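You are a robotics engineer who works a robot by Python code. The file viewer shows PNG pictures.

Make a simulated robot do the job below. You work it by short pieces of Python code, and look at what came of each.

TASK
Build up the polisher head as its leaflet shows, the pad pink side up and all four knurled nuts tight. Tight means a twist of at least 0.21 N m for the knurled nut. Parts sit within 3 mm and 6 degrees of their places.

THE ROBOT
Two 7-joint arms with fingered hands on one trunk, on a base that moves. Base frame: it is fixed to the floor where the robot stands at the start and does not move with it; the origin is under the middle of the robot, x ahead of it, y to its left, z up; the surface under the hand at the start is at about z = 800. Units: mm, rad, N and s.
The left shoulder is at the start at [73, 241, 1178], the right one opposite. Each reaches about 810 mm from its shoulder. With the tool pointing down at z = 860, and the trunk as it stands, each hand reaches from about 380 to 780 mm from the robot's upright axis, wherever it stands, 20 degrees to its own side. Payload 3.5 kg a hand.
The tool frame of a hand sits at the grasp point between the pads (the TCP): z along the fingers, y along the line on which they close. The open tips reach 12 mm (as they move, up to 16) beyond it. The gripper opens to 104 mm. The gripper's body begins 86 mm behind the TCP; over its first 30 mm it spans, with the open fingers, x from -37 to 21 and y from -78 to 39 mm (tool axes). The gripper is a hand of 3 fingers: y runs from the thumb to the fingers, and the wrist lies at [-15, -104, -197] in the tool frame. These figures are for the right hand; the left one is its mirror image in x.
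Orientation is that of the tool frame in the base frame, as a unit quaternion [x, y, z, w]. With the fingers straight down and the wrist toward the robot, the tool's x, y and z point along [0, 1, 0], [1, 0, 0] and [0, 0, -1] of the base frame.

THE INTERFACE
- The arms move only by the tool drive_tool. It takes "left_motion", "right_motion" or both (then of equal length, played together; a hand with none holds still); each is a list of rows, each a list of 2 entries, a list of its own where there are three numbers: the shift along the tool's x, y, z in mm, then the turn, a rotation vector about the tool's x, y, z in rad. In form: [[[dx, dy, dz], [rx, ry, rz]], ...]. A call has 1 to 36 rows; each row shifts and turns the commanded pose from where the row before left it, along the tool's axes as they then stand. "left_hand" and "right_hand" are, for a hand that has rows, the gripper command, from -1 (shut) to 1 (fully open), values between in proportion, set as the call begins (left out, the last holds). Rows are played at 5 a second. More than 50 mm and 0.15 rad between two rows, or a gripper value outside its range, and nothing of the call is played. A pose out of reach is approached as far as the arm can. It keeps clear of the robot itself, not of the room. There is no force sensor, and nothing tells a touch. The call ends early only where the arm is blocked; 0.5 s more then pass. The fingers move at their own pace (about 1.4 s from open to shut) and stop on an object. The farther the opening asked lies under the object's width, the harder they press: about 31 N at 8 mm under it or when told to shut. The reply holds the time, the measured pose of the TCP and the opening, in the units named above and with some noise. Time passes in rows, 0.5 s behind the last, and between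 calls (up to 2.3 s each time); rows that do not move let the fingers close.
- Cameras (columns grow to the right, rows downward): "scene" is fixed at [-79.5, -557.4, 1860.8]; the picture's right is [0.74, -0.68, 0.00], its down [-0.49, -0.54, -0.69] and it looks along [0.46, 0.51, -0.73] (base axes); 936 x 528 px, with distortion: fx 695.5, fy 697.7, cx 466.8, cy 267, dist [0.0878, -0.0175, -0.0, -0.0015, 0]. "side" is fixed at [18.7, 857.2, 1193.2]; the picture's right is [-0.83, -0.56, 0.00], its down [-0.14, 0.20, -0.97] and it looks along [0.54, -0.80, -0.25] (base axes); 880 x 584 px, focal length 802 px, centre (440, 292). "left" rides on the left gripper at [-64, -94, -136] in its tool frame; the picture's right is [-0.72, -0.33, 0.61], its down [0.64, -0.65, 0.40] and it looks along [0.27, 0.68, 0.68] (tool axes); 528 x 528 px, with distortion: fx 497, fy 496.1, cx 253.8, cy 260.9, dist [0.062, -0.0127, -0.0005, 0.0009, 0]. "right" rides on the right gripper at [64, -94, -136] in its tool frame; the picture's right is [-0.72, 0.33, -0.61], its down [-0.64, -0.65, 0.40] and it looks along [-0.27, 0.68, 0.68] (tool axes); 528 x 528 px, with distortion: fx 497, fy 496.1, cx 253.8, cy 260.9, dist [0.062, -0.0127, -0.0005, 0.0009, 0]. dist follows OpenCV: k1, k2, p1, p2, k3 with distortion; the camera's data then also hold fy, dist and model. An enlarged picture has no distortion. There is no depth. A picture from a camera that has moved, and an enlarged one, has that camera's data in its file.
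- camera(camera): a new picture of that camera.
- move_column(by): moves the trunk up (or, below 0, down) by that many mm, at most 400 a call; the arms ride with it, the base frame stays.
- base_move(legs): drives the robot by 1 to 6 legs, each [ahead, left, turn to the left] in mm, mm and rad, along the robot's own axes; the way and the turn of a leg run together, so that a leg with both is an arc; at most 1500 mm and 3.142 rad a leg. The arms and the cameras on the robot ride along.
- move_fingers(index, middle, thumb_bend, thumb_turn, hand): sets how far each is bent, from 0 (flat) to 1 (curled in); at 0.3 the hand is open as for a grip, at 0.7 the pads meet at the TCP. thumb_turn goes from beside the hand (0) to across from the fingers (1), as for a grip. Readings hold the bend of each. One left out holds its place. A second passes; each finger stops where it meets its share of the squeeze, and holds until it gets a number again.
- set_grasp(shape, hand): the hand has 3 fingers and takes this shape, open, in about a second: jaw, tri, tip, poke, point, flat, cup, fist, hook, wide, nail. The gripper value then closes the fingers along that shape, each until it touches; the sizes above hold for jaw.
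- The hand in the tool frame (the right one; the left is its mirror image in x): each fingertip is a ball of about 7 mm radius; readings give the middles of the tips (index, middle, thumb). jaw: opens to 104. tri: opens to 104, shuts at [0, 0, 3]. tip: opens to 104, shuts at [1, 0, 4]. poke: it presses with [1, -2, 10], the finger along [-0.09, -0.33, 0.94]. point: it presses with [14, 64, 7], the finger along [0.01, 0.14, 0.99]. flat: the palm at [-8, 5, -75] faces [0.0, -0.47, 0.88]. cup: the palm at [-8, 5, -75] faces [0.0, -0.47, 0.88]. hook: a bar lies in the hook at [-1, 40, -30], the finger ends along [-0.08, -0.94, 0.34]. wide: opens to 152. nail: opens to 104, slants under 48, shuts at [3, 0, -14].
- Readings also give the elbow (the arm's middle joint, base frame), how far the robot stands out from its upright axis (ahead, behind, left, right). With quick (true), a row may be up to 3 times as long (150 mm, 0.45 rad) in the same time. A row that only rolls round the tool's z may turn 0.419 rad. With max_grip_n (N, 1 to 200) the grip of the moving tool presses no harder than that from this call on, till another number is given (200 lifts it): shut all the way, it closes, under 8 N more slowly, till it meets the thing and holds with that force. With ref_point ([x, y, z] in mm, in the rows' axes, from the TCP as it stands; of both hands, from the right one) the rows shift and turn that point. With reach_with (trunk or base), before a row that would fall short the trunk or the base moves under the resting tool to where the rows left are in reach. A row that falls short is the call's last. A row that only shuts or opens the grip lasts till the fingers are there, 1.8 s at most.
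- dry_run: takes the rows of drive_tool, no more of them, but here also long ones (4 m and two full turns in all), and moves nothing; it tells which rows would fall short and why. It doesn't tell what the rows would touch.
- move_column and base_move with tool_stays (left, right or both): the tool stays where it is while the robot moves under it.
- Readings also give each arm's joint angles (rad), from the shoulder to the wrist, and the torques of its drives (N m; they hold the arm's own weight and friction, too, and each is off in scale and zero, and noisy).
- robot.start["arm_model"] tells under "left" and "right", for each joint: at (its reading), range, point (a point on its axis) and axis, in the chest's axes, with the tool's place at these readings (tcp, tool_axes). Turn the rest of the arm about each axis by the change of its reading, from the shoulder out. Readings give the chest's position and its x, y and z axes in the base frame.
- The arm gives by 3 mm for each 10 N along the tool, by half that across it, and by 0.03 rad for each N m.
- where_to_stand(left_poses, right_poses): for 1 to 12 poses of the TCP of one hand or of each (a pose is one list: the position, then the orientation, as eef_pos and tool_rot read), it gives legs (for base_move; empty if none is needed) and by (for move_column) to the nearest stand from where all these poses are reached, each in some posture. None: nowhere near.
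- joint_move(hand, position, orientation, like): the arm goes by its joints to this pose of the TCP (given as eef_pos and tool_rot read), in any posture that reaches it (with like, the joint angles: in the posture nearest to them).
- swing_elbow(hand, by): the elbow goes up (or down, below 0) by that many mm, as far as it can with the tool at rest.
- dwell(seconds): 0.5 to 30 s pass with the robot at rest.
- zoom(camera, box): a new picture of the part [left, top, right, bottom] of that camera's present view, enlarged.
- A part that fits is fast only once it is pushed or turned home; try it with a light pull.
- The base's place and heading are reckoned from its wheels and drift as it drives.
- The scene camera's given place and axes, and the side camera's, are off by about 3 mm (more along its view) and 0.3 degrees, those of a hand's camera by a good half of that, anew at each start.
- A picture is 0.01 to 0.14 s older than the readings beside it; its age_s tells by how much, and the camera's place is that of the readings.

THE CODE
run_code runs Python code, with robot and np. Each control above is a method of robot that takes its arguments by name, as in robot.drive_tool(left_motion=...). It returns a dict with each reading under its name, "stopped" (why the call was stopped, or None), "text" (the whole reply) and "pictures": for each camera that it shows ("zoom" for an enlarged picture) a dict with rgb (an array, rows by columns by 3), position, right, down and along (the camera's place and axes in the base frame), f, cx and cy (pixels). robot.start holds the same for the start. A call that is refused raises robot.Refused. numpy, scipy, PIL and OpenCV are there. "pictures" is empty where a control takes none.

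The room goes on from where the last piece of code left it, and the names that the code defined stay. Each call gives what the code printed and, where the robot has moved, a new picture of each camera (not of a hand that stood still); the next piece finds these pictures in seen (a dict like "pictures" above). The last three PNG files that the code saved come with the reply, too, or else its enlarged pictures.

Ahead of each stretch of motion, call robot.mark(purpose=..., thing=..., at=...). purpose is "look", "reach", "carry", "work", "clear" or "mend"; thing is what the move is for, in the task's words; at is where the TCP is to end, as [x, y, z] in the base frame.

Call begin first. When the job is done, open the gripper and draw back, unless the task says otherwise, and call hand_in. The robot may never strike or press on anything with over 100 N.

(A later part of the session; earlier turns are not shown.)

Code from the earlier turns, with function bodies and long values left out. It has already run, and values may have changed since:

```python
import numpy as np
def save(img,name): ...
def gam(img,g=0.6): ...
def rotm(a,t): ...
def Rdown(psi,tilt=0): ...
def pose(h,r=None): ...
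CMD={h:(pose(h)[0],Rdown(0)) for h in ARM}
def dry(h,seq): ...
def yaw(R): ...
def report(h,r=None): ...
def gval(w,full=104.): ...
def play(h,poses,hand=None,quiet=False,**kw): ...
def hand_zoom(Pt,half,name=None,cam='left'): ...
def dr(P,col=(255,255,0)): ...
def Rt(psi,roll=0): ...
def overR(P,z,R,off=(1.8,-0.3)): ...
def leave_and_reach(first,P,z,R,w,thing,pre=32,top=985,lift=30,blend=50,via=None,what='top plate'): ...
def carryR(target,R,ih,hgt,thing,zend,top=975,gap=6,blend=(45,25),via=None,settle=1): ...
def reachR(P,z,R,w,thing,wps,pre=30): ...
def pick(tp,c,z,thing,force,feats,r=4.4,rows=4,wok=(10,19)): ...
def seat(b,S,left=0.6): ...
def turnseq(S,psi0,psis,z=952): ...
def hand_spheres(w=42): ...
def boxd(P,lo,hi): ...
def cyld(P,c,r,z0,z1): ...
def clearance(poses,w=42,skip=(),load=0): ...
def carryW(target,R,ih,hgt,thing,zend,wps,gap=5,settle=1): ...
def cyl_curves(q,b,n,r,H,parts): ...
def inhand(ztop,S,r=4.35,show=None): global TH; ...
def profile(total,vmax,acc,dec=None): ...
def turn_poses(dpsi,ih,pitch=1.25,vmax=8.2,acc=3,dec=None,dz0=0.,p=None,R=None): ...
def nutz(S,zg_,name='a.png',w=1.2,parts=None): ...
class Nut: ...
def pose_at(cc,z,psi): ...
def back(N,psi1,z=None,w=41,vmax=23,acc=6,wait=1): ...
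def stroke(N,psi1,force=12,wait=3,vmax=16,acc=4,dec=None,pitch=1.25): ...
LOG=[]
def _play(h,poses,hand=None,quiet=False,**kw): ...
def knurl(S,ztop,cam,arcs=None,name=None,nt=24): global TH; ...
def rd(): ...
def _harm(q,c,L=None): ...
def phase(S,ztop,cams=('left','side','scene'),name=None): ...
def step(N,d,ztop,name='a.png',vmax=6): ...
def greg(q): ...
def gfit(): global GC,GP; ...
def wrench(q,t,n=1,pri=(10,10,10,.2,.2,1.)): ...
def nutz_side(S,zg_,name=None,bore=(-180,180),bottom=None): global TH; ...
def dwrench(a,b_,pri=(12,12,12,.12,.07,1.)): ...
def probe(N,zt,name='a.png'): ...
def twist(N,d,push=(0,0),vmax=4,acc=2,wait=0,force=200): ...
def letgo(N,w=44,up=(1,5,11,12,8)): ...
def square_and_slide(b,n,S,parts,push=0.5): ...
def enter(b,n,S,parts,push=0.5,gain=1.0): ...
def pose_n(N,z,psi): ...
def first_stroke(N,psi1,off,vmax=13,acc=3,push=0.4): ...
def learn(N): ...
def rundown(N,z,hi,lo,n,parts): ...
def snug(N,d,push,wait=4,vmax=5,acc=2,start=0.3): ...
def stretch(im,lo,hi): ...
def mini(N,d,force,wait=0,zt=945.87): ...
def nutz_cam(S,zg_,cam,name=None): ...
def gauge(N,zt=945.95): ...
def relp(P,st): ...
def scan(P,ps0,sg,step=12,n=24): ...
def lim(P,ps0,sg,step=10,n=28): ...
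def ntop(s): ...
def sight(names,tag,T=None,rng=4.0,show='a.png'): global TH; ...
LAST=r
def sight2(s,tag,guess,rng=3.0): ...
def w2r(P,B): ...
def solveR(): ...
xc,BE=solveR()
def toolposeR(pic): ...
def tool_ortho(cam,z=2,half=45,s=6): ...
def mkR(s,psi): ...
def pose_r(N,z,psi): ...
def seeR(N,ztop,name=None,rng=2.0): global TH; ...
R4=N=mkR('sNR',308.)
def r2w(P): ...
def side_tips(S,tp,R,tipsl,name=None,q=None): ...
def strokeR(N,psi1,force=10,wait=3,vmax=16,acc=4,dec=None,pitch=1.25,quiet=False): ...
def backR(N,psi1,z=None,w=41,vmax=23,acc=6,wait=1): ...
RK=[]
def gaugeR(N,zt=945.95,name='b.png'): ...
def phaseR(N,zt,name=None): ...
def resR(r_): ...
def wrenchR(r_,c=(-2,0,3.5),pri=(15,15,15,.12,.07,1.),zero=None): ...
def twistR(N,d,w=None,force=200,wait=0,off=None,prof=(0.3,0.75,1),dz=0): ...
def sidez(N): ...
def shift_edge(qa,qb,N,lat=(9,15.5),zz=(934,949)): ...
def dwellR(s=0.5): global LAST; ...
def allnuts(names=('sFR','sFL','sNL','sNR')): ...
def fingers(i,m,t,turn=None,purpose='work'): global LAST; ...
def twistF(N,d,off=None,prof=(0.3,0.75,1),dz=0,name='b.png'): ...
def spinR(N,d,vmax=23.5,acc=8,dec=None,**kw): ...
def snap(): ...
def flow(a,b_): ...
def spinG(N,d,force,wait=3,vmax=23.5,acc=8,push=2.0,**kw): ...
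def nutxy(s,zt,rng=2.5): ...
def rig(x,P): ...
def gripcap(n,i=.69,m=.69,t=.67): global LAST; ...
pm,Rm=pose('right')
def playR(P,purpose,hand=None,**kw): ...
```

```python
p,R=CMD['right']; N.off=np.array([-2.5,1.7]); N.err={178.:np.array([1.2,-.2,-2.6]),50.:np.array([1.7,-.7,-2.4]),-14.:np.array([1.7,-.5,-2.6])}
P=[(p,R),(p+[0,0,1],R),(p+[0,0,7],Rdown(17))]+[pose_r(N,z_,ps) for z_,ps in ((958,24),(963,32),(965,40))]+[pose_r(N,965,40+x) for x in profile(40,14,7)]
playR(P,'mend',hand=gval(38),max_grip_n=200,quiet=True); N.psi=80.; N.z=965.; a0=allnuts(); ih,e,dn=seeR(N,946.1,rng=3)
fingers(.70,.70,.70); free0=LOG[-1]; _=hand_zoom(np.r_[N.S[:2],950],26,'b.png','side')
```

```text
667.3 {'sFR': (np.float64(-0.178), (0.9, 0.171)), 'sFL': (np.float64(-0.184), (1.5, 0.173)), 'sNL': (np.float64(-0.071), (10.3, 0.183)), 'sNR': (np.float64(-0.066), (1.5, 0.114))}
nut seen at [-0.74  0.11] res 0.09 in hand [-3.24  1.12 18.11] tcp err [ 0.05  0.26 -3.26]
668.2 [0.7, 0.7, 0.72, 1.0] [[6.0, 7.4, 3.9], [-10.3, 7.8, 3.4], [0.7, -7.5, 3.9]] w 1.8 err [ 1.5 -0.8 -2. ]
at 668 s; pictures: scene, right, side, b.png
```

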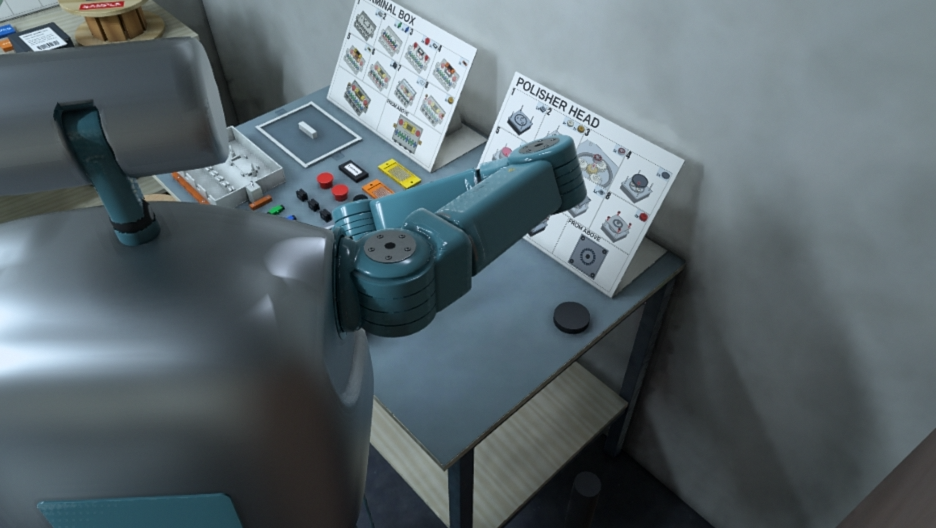

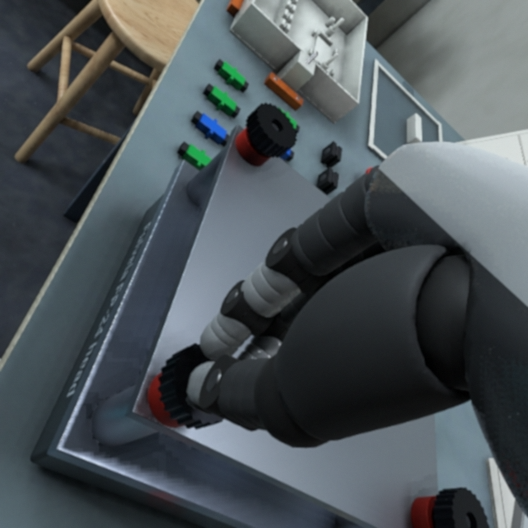

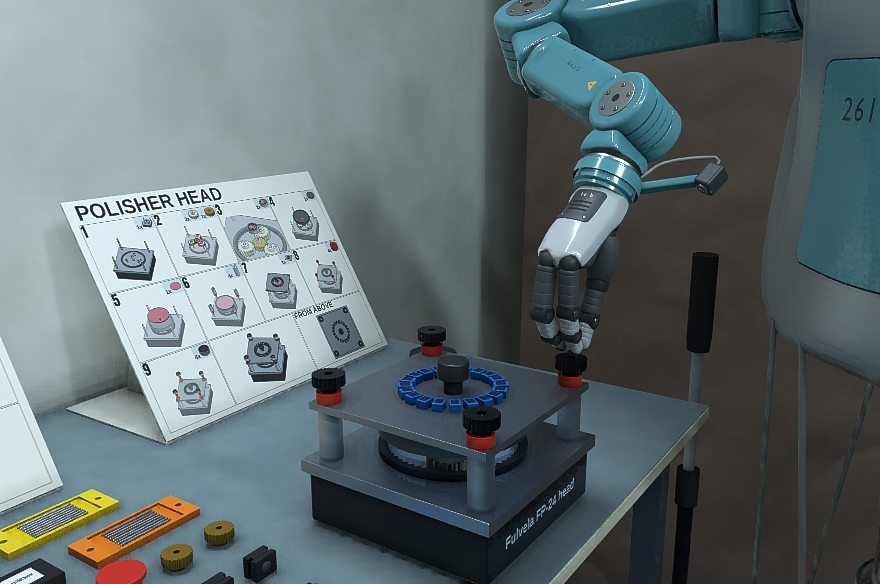

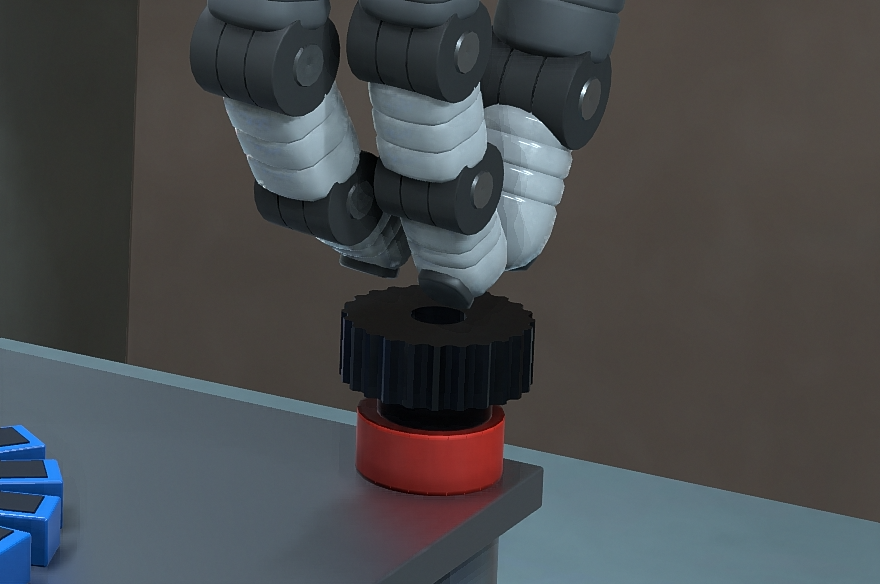

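```python
import inspect
print(N.name,N.psi,N.z,N.off,N.err)
report('right')
r=robot.camera(camera='side'); save(r['pictures']['side']['rgb'],'s.png')
hand_zoom(np.r_[N.S[:2],942],30,'b.png','side')
r=robot.camera(camera='right'); save(r['pictures']['right']['rgb'],'r.png')
print(robot.start.keys()); print(robot.start['text'][:3000])
```

```text
sNR 80.0 965.0 [-2.5  1.7] {178.0: array([ 1.2, -0.2, -2.6]), 50.0: array([ 1.7, -0.7, -2.4]), -14.0: array([ 1.7, -0.5, -2.6])}
right t 668.2 pos [311.1 196.8 965.4] err [ 1.52 -0.77 -2.05] yaw 79.8 roterr(mrad) [-2.7 -7.8 -3.7] w 1.8 stopped None
   q [1.517, 0.792, -2.005, 2.381, 0.454, -1.094, 1.395] tq [7.06, 0.49, 6.28, 3.82, -0.79, 0.21, 0.03] tips [[6.0, 7.4, 3.9], [-10.3, 7.8, 3.4], [0.7, -7.5, 3.9]] chest [15.7, 18.9, 1295.3]
dict_keys(['stopped', 'text', 'clock', 'left_eef_pos', 'left_tool_rot', 'left_gripper_width', 'left_shape', 'left_bend', 'left_fingertips', 'left_joint angles', 'left_joint torques', 'left_elbow', 'right_eef_pos', 'right_tool_rot', 'right_gripper_width', 'right_shape', 'right_bend', 'right_fingertips', 'right_joint angles', 'right_joint torques', 'right_elbow', 'trunk travel left (down, up)', 'robot x, y, heading', 'stands out', 'chest position', 'chest axes', 'pictures', 'arm_model'])
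clock: 0.0
left_eef_pos: [419.9, 333.6, 1150.0]
left_tool_rot: [0.707, 0.707, -0.001, 0.0]
left_gripper_width: 103.9
left_shape: jaw
left_bend: [0.3, 0.3, 0.3, 0.97]
left_fingertips: [[-6.2, 58.0, 2.6], [10.6, 58.6, 3.8], [-0.1, -59.3, 2.6]]
left_joint angles: [1.26, 1.108, -0.295, 2.199, 1.344, -1.976, 0.756]
left_joint torques: [8.39, 2.68, 1.91, -0.82, -0.34, 0.54, 0.1]
left_elbow: [214.8, 507.3, 1139.7]
right_eef_pos: [506.7, -52.0, 1071.9]
right_tool_rot: [0.707, 0.707, 0.0, 0.0]
right_gripper_width: 103.4
right_shape: jaw
right_bend: [0.3, 0.3, 0.3, 0.97]
right_fingertips: [[6.4, 58.0, 2.2], [-10.5, 59.2, 3.8], [0.6, -59.2, 2.1]]
right_joint angles: [1.452, 0.271, -0.953, 1.911, 0.756, -2.011, 1.161]
right_joint torques: [10.13, 0.22, 6.76, 2.48, -0.81, 0.36, 0.01]
right_elbow: [364.4, -301.3, 1116.6]
trunk travel left (down, up): [-275.0, 479.0]
robot x, y, heading: [-0.9, 0.7, 0.003]
stands out: [582.0, 240.0, 584.0, 365.0]
chest position: [53.6, 0.1, 1182.3]
chest axes: [[0.989, 0.0, -0.1482], [0.0, 1.0, 0.0], [0.1482, 0.0, 0.989]]
at 668 s; pictures: s.png, b.png, r.png
```

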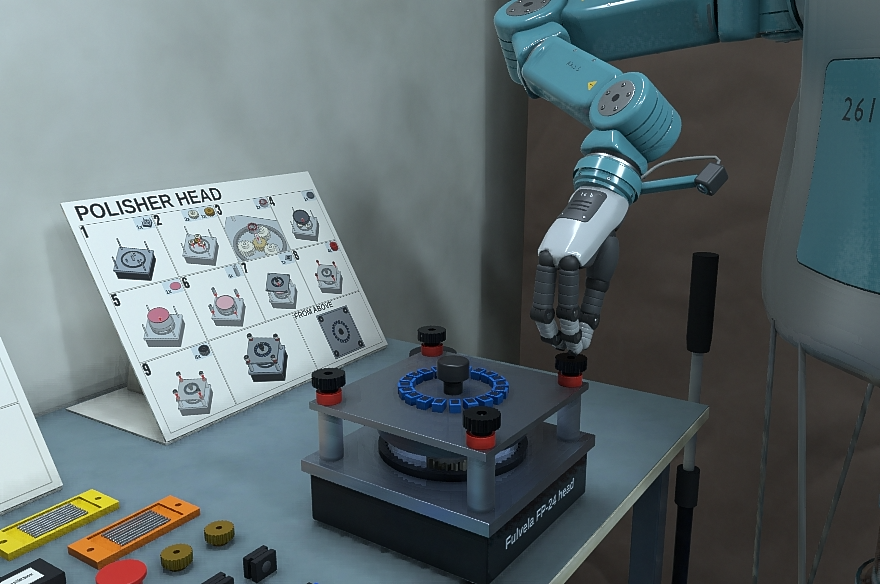

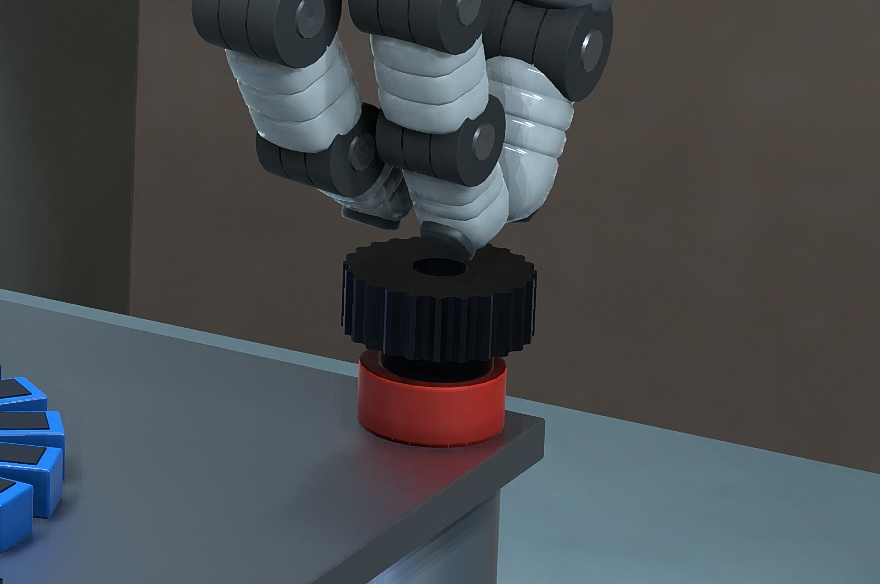

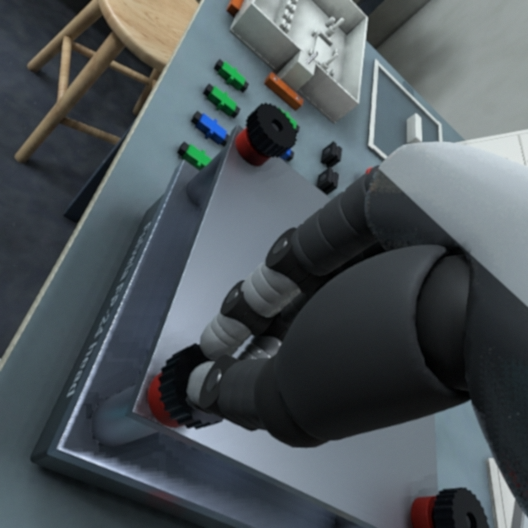

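```python
twistF(N,0,dz=-16,prof=(0.3,0.6,0.85,1))
print(pose('right')[0])
```

```text
669.5 psi 80.0 [0.7, 0.7, 0.68, 1.0] [[5.8, 5.7, 3.7], [-11.0, 6.0, 2.9], [0.7, -9.4, 3.0]] w 1.0
   on the nut: F [ 0.   0.8 21.7] M [ 0.07  0.03 -0.12] +- 0.06 res [-2.11 -0.26  1.26  0.74 -0.22 -0.11 -0.  ]
669.5 {'sNR': (np.float64(-0.521), (5.1, 0.019))}
nut seen at [-1.25  3.48] res 0.17 in hand [-2.41  3.8  11.93] tcp err [-0.04  0.74  6.44]
[310.2 199.2 959.2]
at 670 s; pictures: scene, right, side, b.png
```

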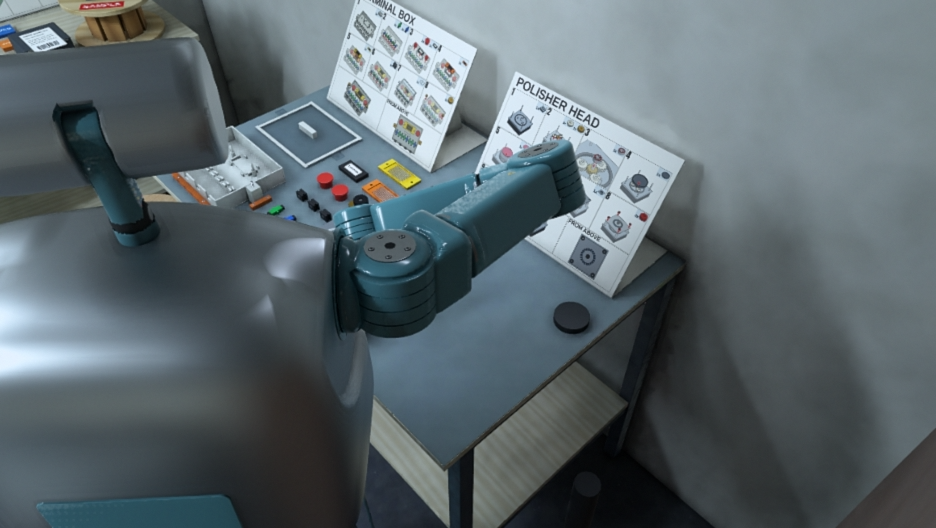

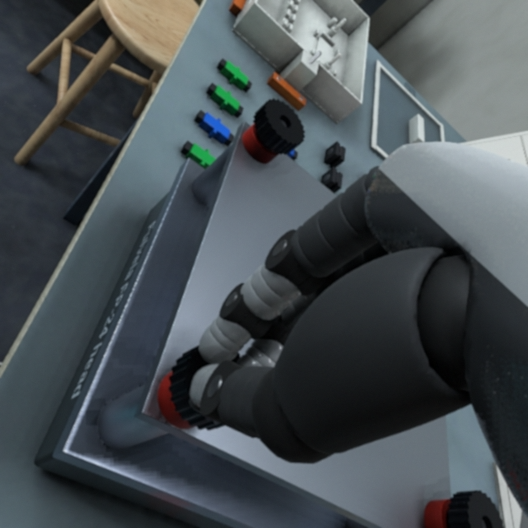

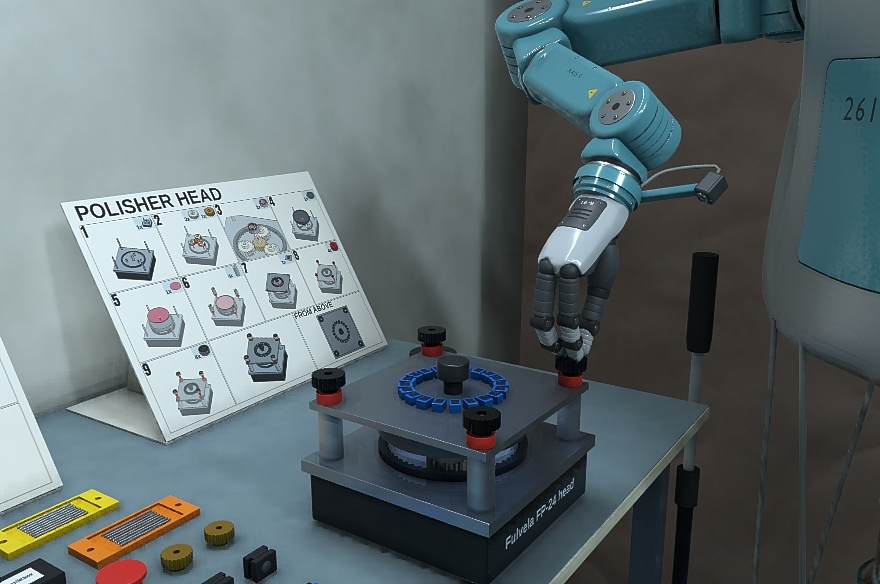

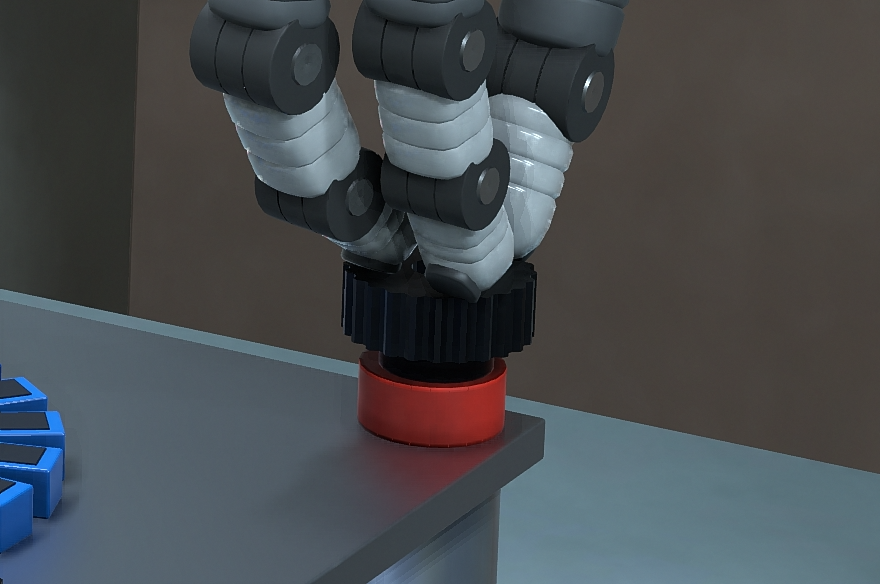

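```python
twistF(N,22,dz=-2)
```

```text
670.7 psi 58.0 [0.67, 0.71, 0.66, 1.0] [[6.1, 9.0, 5.7], [-11.2, 5.5, 4.1], [-2.5, -11.0, 2.6]] w 6.9
   on the nut: F [-1.  -1.  22.9] M [0.07 0.01 0.06] +- 0.06 res [-2.49 -0.06  1.71  0.38 -0.3  -0.08 -0.01]
670.7 {'sNR': (np.float64(-1.107), (6.8, 0.008))}
nut seen at [-1.7  -0.94] res 0.15 in hand [-4.48 -1.46  8.26] tcp err [-0.12  2.06  4.84]
at 671 s; pictures: scene, right, side, b.png
```

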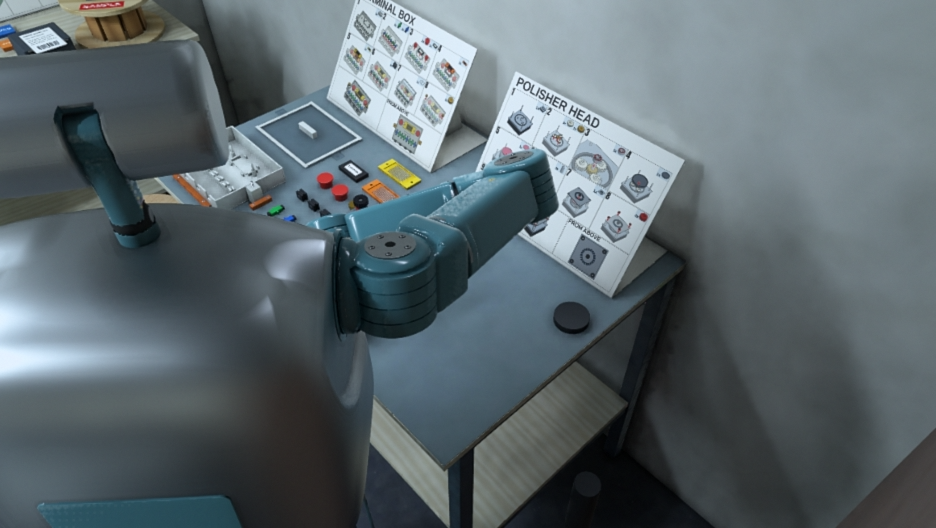

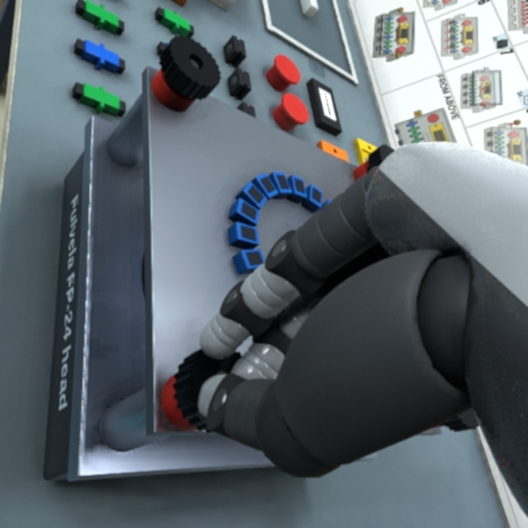

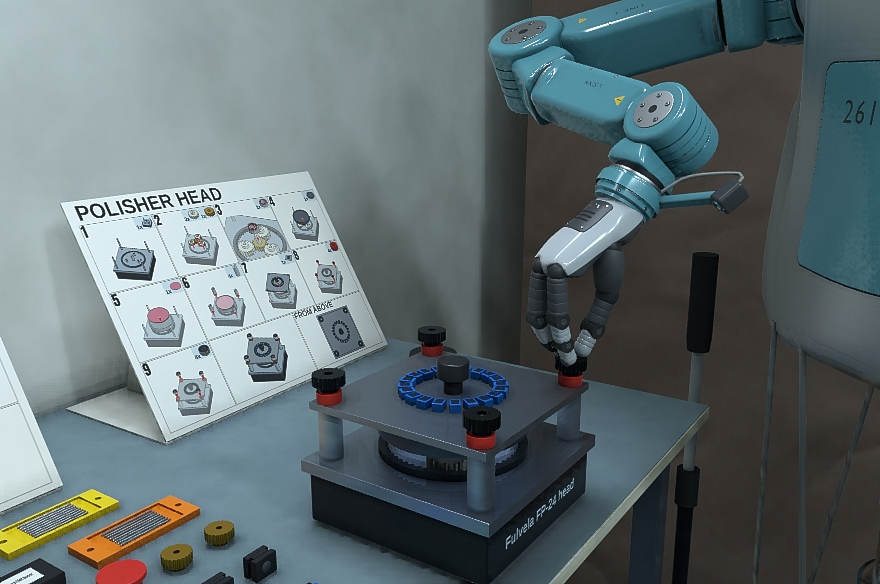

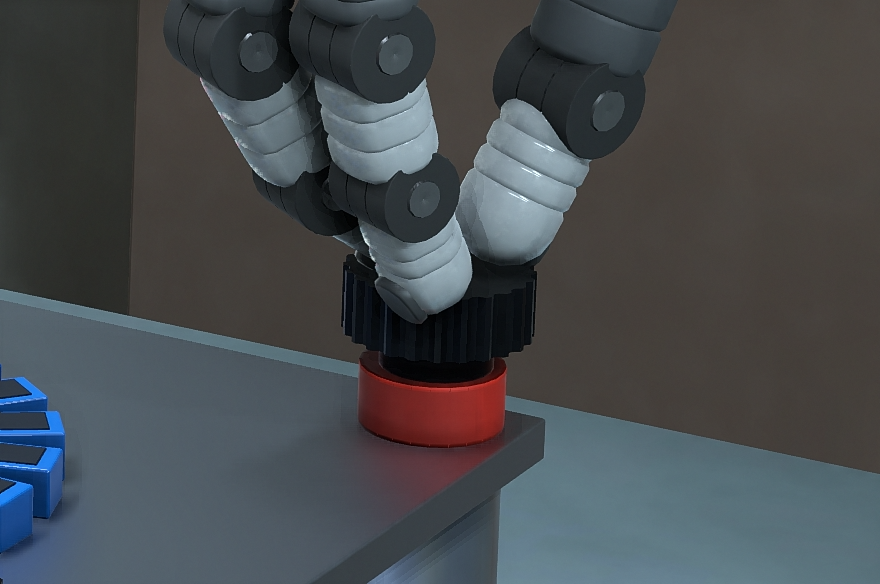

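```python
for k in range(3): allnuts()
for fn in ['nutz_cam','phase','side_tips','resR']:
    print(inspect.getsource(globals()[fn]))
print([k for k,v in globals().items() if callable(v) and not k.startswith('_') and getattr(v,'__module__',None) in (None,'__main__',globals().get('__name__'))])
```

```text
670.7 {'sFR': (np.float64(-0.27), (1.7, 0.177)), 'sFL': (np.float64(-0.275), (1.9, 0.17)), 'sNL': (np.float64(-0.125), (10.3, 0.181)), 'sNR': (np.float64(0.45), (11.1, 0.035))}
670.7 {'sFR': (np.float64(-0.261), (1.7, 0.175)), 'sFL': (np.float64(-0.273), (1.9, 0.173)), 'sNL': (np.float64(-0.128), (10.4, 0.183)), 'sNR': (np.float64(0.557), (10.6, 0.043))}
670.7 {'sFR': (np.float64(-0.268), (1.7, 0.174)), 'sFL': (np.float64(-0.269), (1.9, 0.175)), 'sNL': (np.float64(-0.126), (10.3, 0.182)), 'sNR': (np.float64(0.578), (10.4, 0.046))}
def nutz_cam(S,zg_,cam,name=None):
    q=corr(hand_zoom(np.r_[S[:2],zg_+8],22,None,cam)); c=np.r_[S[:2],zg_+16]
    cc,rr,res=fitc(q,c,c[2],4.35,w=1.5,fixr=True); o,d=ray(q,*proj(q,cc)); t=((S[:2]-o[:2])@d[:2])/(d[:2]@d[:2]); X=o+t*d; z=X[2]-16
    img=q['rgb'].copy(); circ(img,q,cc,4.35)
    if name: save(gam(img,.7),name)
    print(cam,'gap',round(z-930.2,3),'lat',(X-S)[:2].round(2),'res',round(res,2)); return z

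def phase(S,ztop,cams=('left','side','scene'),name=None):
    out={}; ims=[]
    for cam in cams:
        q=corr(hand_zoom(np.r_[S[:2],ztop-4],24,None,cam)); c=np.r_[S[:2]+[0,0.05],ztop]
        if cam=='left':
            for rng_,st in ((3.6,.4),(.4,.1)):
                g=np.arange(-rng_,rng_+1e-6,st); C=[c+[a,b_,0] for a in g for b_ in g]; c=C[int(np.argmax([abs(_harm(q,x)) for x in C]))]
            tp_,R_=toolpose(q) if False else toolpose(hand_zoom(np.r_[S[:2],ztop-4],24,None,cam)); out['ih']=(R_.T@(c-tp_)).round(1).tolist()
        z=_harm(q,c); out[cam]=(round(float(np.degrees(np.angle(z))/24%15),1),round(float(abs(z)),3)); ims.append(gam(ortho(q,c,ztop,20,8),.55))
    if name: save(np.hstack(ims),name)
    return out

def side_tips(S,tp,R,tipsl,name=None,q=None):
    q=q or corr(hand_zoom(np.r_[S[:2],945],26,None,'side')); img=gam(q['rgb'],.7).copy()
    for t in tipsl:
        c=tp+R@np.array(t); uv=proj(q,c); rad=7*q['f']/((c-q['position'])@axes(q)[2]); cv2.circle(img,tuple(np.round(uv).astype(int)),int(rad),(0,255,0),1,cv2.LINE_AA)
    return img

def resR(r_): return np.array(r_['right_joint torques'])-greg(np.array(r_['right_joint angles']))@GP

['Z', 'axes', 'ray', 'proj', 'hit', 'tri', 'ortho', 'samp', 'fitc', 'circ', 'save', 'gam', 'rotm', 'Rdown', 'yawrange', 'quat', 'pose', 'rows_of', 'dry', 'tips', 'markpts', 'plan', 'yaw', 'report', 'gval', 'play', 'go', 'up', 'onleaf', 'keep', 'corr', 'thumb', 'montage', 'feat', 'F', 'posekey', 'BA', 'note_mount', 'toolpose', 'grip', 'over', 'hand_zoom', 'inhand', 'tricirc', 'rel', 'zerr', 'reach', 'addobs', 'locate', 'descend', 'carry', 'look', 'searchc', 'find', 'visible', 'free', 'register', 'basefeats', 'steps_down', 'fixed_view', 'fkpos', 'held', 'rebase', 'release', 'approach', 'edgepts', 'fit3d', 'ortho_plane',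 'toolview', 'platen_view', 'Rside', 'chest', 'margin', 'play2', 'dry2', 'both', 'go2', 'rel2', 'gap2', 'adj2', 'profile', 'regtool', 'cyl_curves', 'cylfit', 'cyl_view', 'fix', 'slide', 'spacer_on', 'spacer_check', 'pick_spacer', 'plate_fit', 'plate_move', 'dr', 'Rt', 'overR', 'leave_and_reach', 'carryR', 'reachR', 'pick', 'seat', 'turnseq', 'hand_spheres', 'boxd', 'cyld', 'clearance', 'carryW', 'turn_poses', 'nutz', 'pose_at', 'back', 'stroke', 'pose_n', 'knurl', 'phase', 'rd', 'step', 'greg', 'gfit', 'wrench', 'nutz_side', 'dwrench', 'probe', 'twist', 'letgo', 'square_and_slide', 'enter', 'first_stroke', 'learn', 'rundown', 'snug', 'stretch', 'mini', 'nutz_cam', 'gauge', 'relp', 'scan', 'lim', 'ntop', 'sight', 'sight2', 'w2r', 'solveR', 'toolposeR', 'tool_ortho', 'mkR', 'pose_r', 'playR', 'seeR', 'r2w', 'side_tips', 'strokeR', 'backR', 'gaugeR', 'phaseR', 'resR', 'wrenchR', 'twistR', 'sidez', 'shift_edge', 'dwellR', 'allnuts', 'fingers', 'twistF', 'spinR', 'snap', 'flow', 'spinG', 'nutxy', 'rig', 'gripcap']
at 671 s; pictures: 2682_zoom.png, 2684_zoom.png, 2686_zoom.png
```

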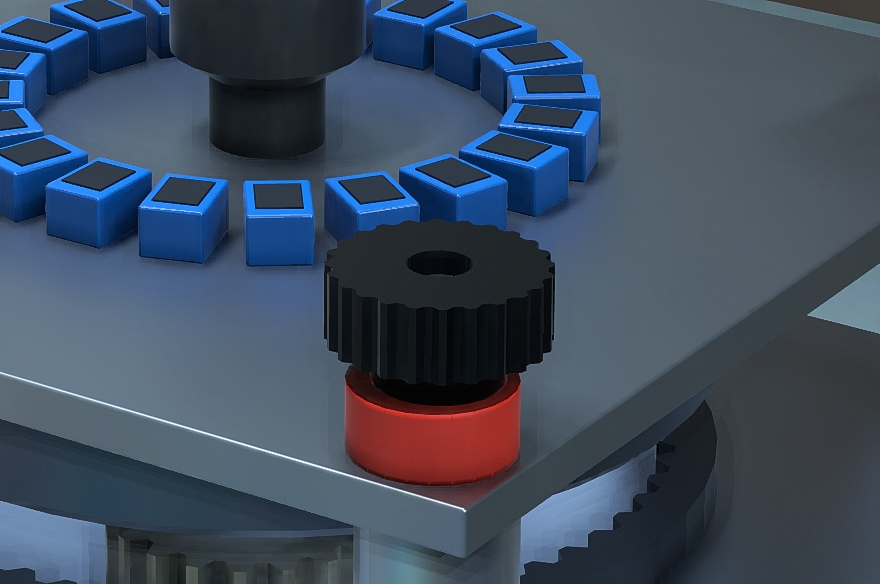

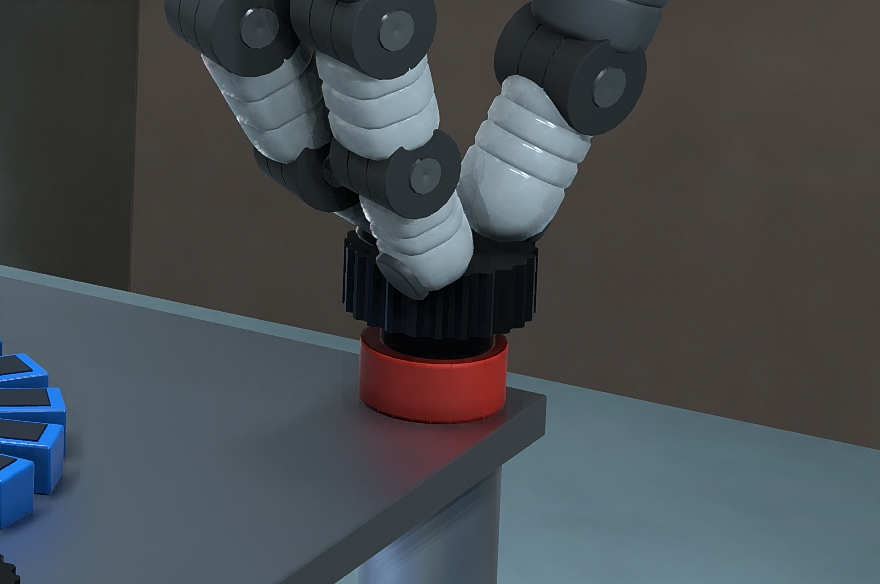

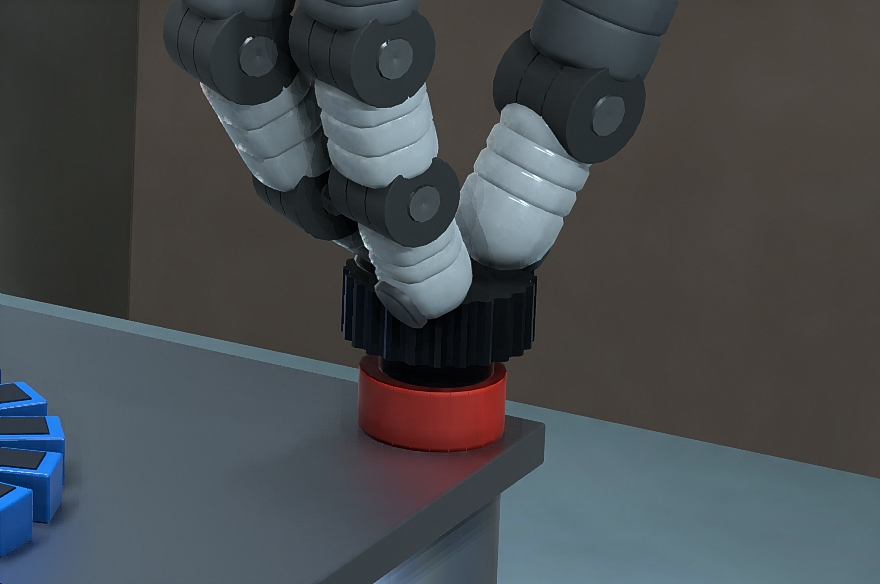

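```python
report('right')
tp,R=pose('right')
q=hand_zoom(np.r_[N.Sr,944],30,None,'right'); save(gam(q['rgb'],.6),'r.png')
img=side_tips(N.S,r2w(tp),rotm([0,0,0]) @ R if False else R,LAST['right_fingertips']); save(img,'s.png')
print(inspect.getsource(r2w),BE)
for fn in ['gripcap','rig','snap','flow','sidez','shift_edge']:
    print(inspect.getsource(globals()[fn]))
```

```text
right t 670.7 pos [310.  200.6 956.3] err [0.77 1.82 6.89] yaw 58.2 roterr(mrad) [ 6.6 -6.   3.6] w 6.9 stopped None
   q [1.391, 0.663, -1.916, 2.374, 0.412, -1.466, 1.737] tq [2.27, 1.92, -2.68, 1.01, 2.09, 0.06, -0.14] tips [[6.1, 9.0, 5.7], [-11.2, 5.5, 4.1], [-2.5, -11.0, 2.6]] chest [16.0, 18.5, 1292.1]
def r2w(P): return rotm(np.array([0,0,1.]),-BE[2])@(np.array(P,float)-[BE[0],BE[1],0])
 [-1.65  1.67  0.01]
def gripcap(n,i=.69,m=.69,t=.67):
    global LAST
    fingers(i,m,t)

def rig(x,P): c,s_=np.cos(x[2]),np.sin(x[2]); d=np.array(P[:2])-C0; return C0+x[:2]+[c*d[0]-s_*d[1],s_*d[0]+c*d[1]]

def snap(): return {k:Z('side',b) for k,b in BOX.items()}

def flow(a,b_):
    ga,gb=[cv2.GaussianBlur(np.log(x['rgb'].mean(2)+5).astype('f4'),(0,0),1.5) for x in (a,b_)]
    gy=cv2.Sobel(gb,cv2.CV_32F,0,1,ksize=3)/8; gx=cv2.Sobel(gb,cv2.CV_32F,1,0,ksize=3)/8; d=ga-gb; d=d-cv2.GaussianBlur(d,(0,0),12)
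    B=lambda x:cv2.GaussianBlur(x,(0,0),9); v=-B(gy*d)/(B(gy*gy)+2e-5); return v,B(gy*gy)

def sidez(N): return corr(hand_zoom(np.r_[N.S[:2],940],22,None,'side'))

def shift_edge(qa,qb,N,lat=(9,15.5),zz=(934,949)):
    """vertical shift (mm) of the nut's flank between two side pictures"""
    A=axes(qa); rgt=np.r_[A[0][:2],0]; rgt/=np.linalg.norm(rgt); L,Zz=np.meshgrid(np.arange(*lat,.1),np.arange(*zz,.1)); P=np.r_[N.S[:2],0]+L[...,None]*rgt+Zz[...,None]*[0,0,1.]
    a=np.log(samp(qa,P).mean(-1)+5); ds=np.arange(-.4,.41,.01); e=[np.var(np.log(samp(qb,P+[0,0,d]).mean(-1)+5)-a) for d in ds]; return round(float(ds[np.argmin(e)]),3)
at 671 s; pictures: r.png, s.png
```

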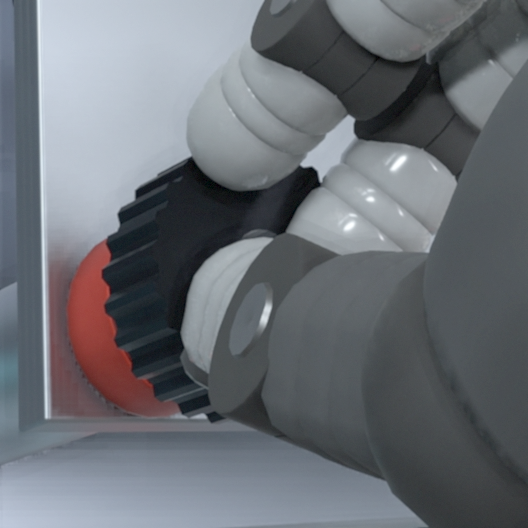

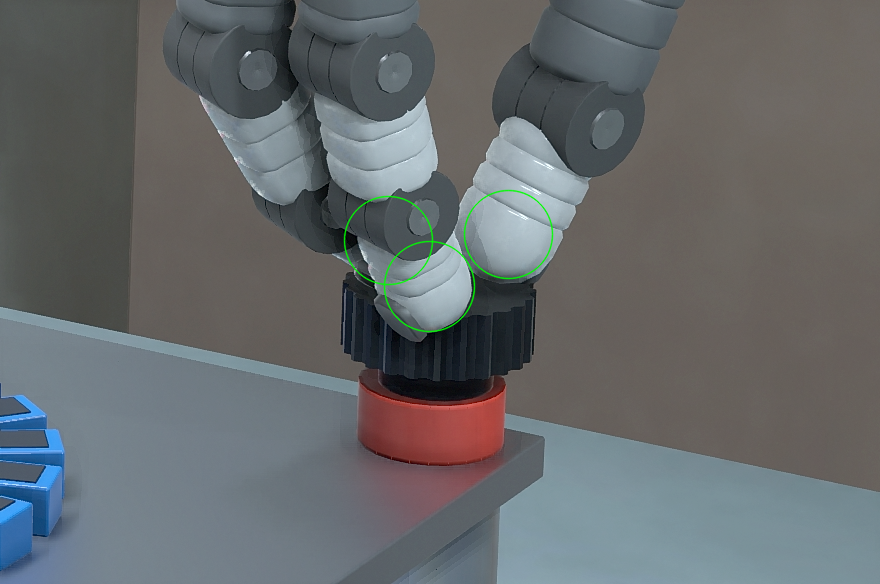

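```python
print(phase(N.S,945.95,cams=('side',)), phaseR(N,945.95))
for r_ in RK[-12:]: print(r_['s'],r_['psi'],round(r_['gap'],3),r_['ph'],r_['r']['clock'],r_['r']['right_gripper_width'],r_['r'].get('hand'))
```

```text
{'side': (3.8, 0.043)} (13.6, 0.03)
sNR 68.0 -0.339 {'side': (9.2, 0.03)} 587.4 10.5 -1
sNR 50.0 -0.073 {'side': (5.1, 0.156)} 589.8 40.4 -0.23076923076923073
sNR 36.0 -0.126 {'side': (5.4, 0.062)} 592.3 7.7 -1
sNR 52.0 -0.071 {'side': (4.0, 0.164)} 594.5 39.2 -0.2692307692307693
sNR 52.0 -0.074 {'side': (0.3, 0.055)} 596.1 12.8 -0.7115384615384616
sNR 52.0 -0.081 {'side': (1.1, 0.165)} 597.9 41.5 -0.23076923076923073
sNR 52.0 -0.115 {'side': (1.7, 0.061)} 599.8 12.5 -1
sNR 40.0 -0.073 {'side': (3.0, 0.099)} 602.1 12.7 None
sNR 40.0 -0.093 {'side': (4.3, 0.091)} 609.0 12.9 None
sNR 32.0 -0.089 {'side': (4.7, 0.085)} 613.5 8.1 -1
at 671 s; pictures: 2692_zoom.png, 2694_zoom.png
```

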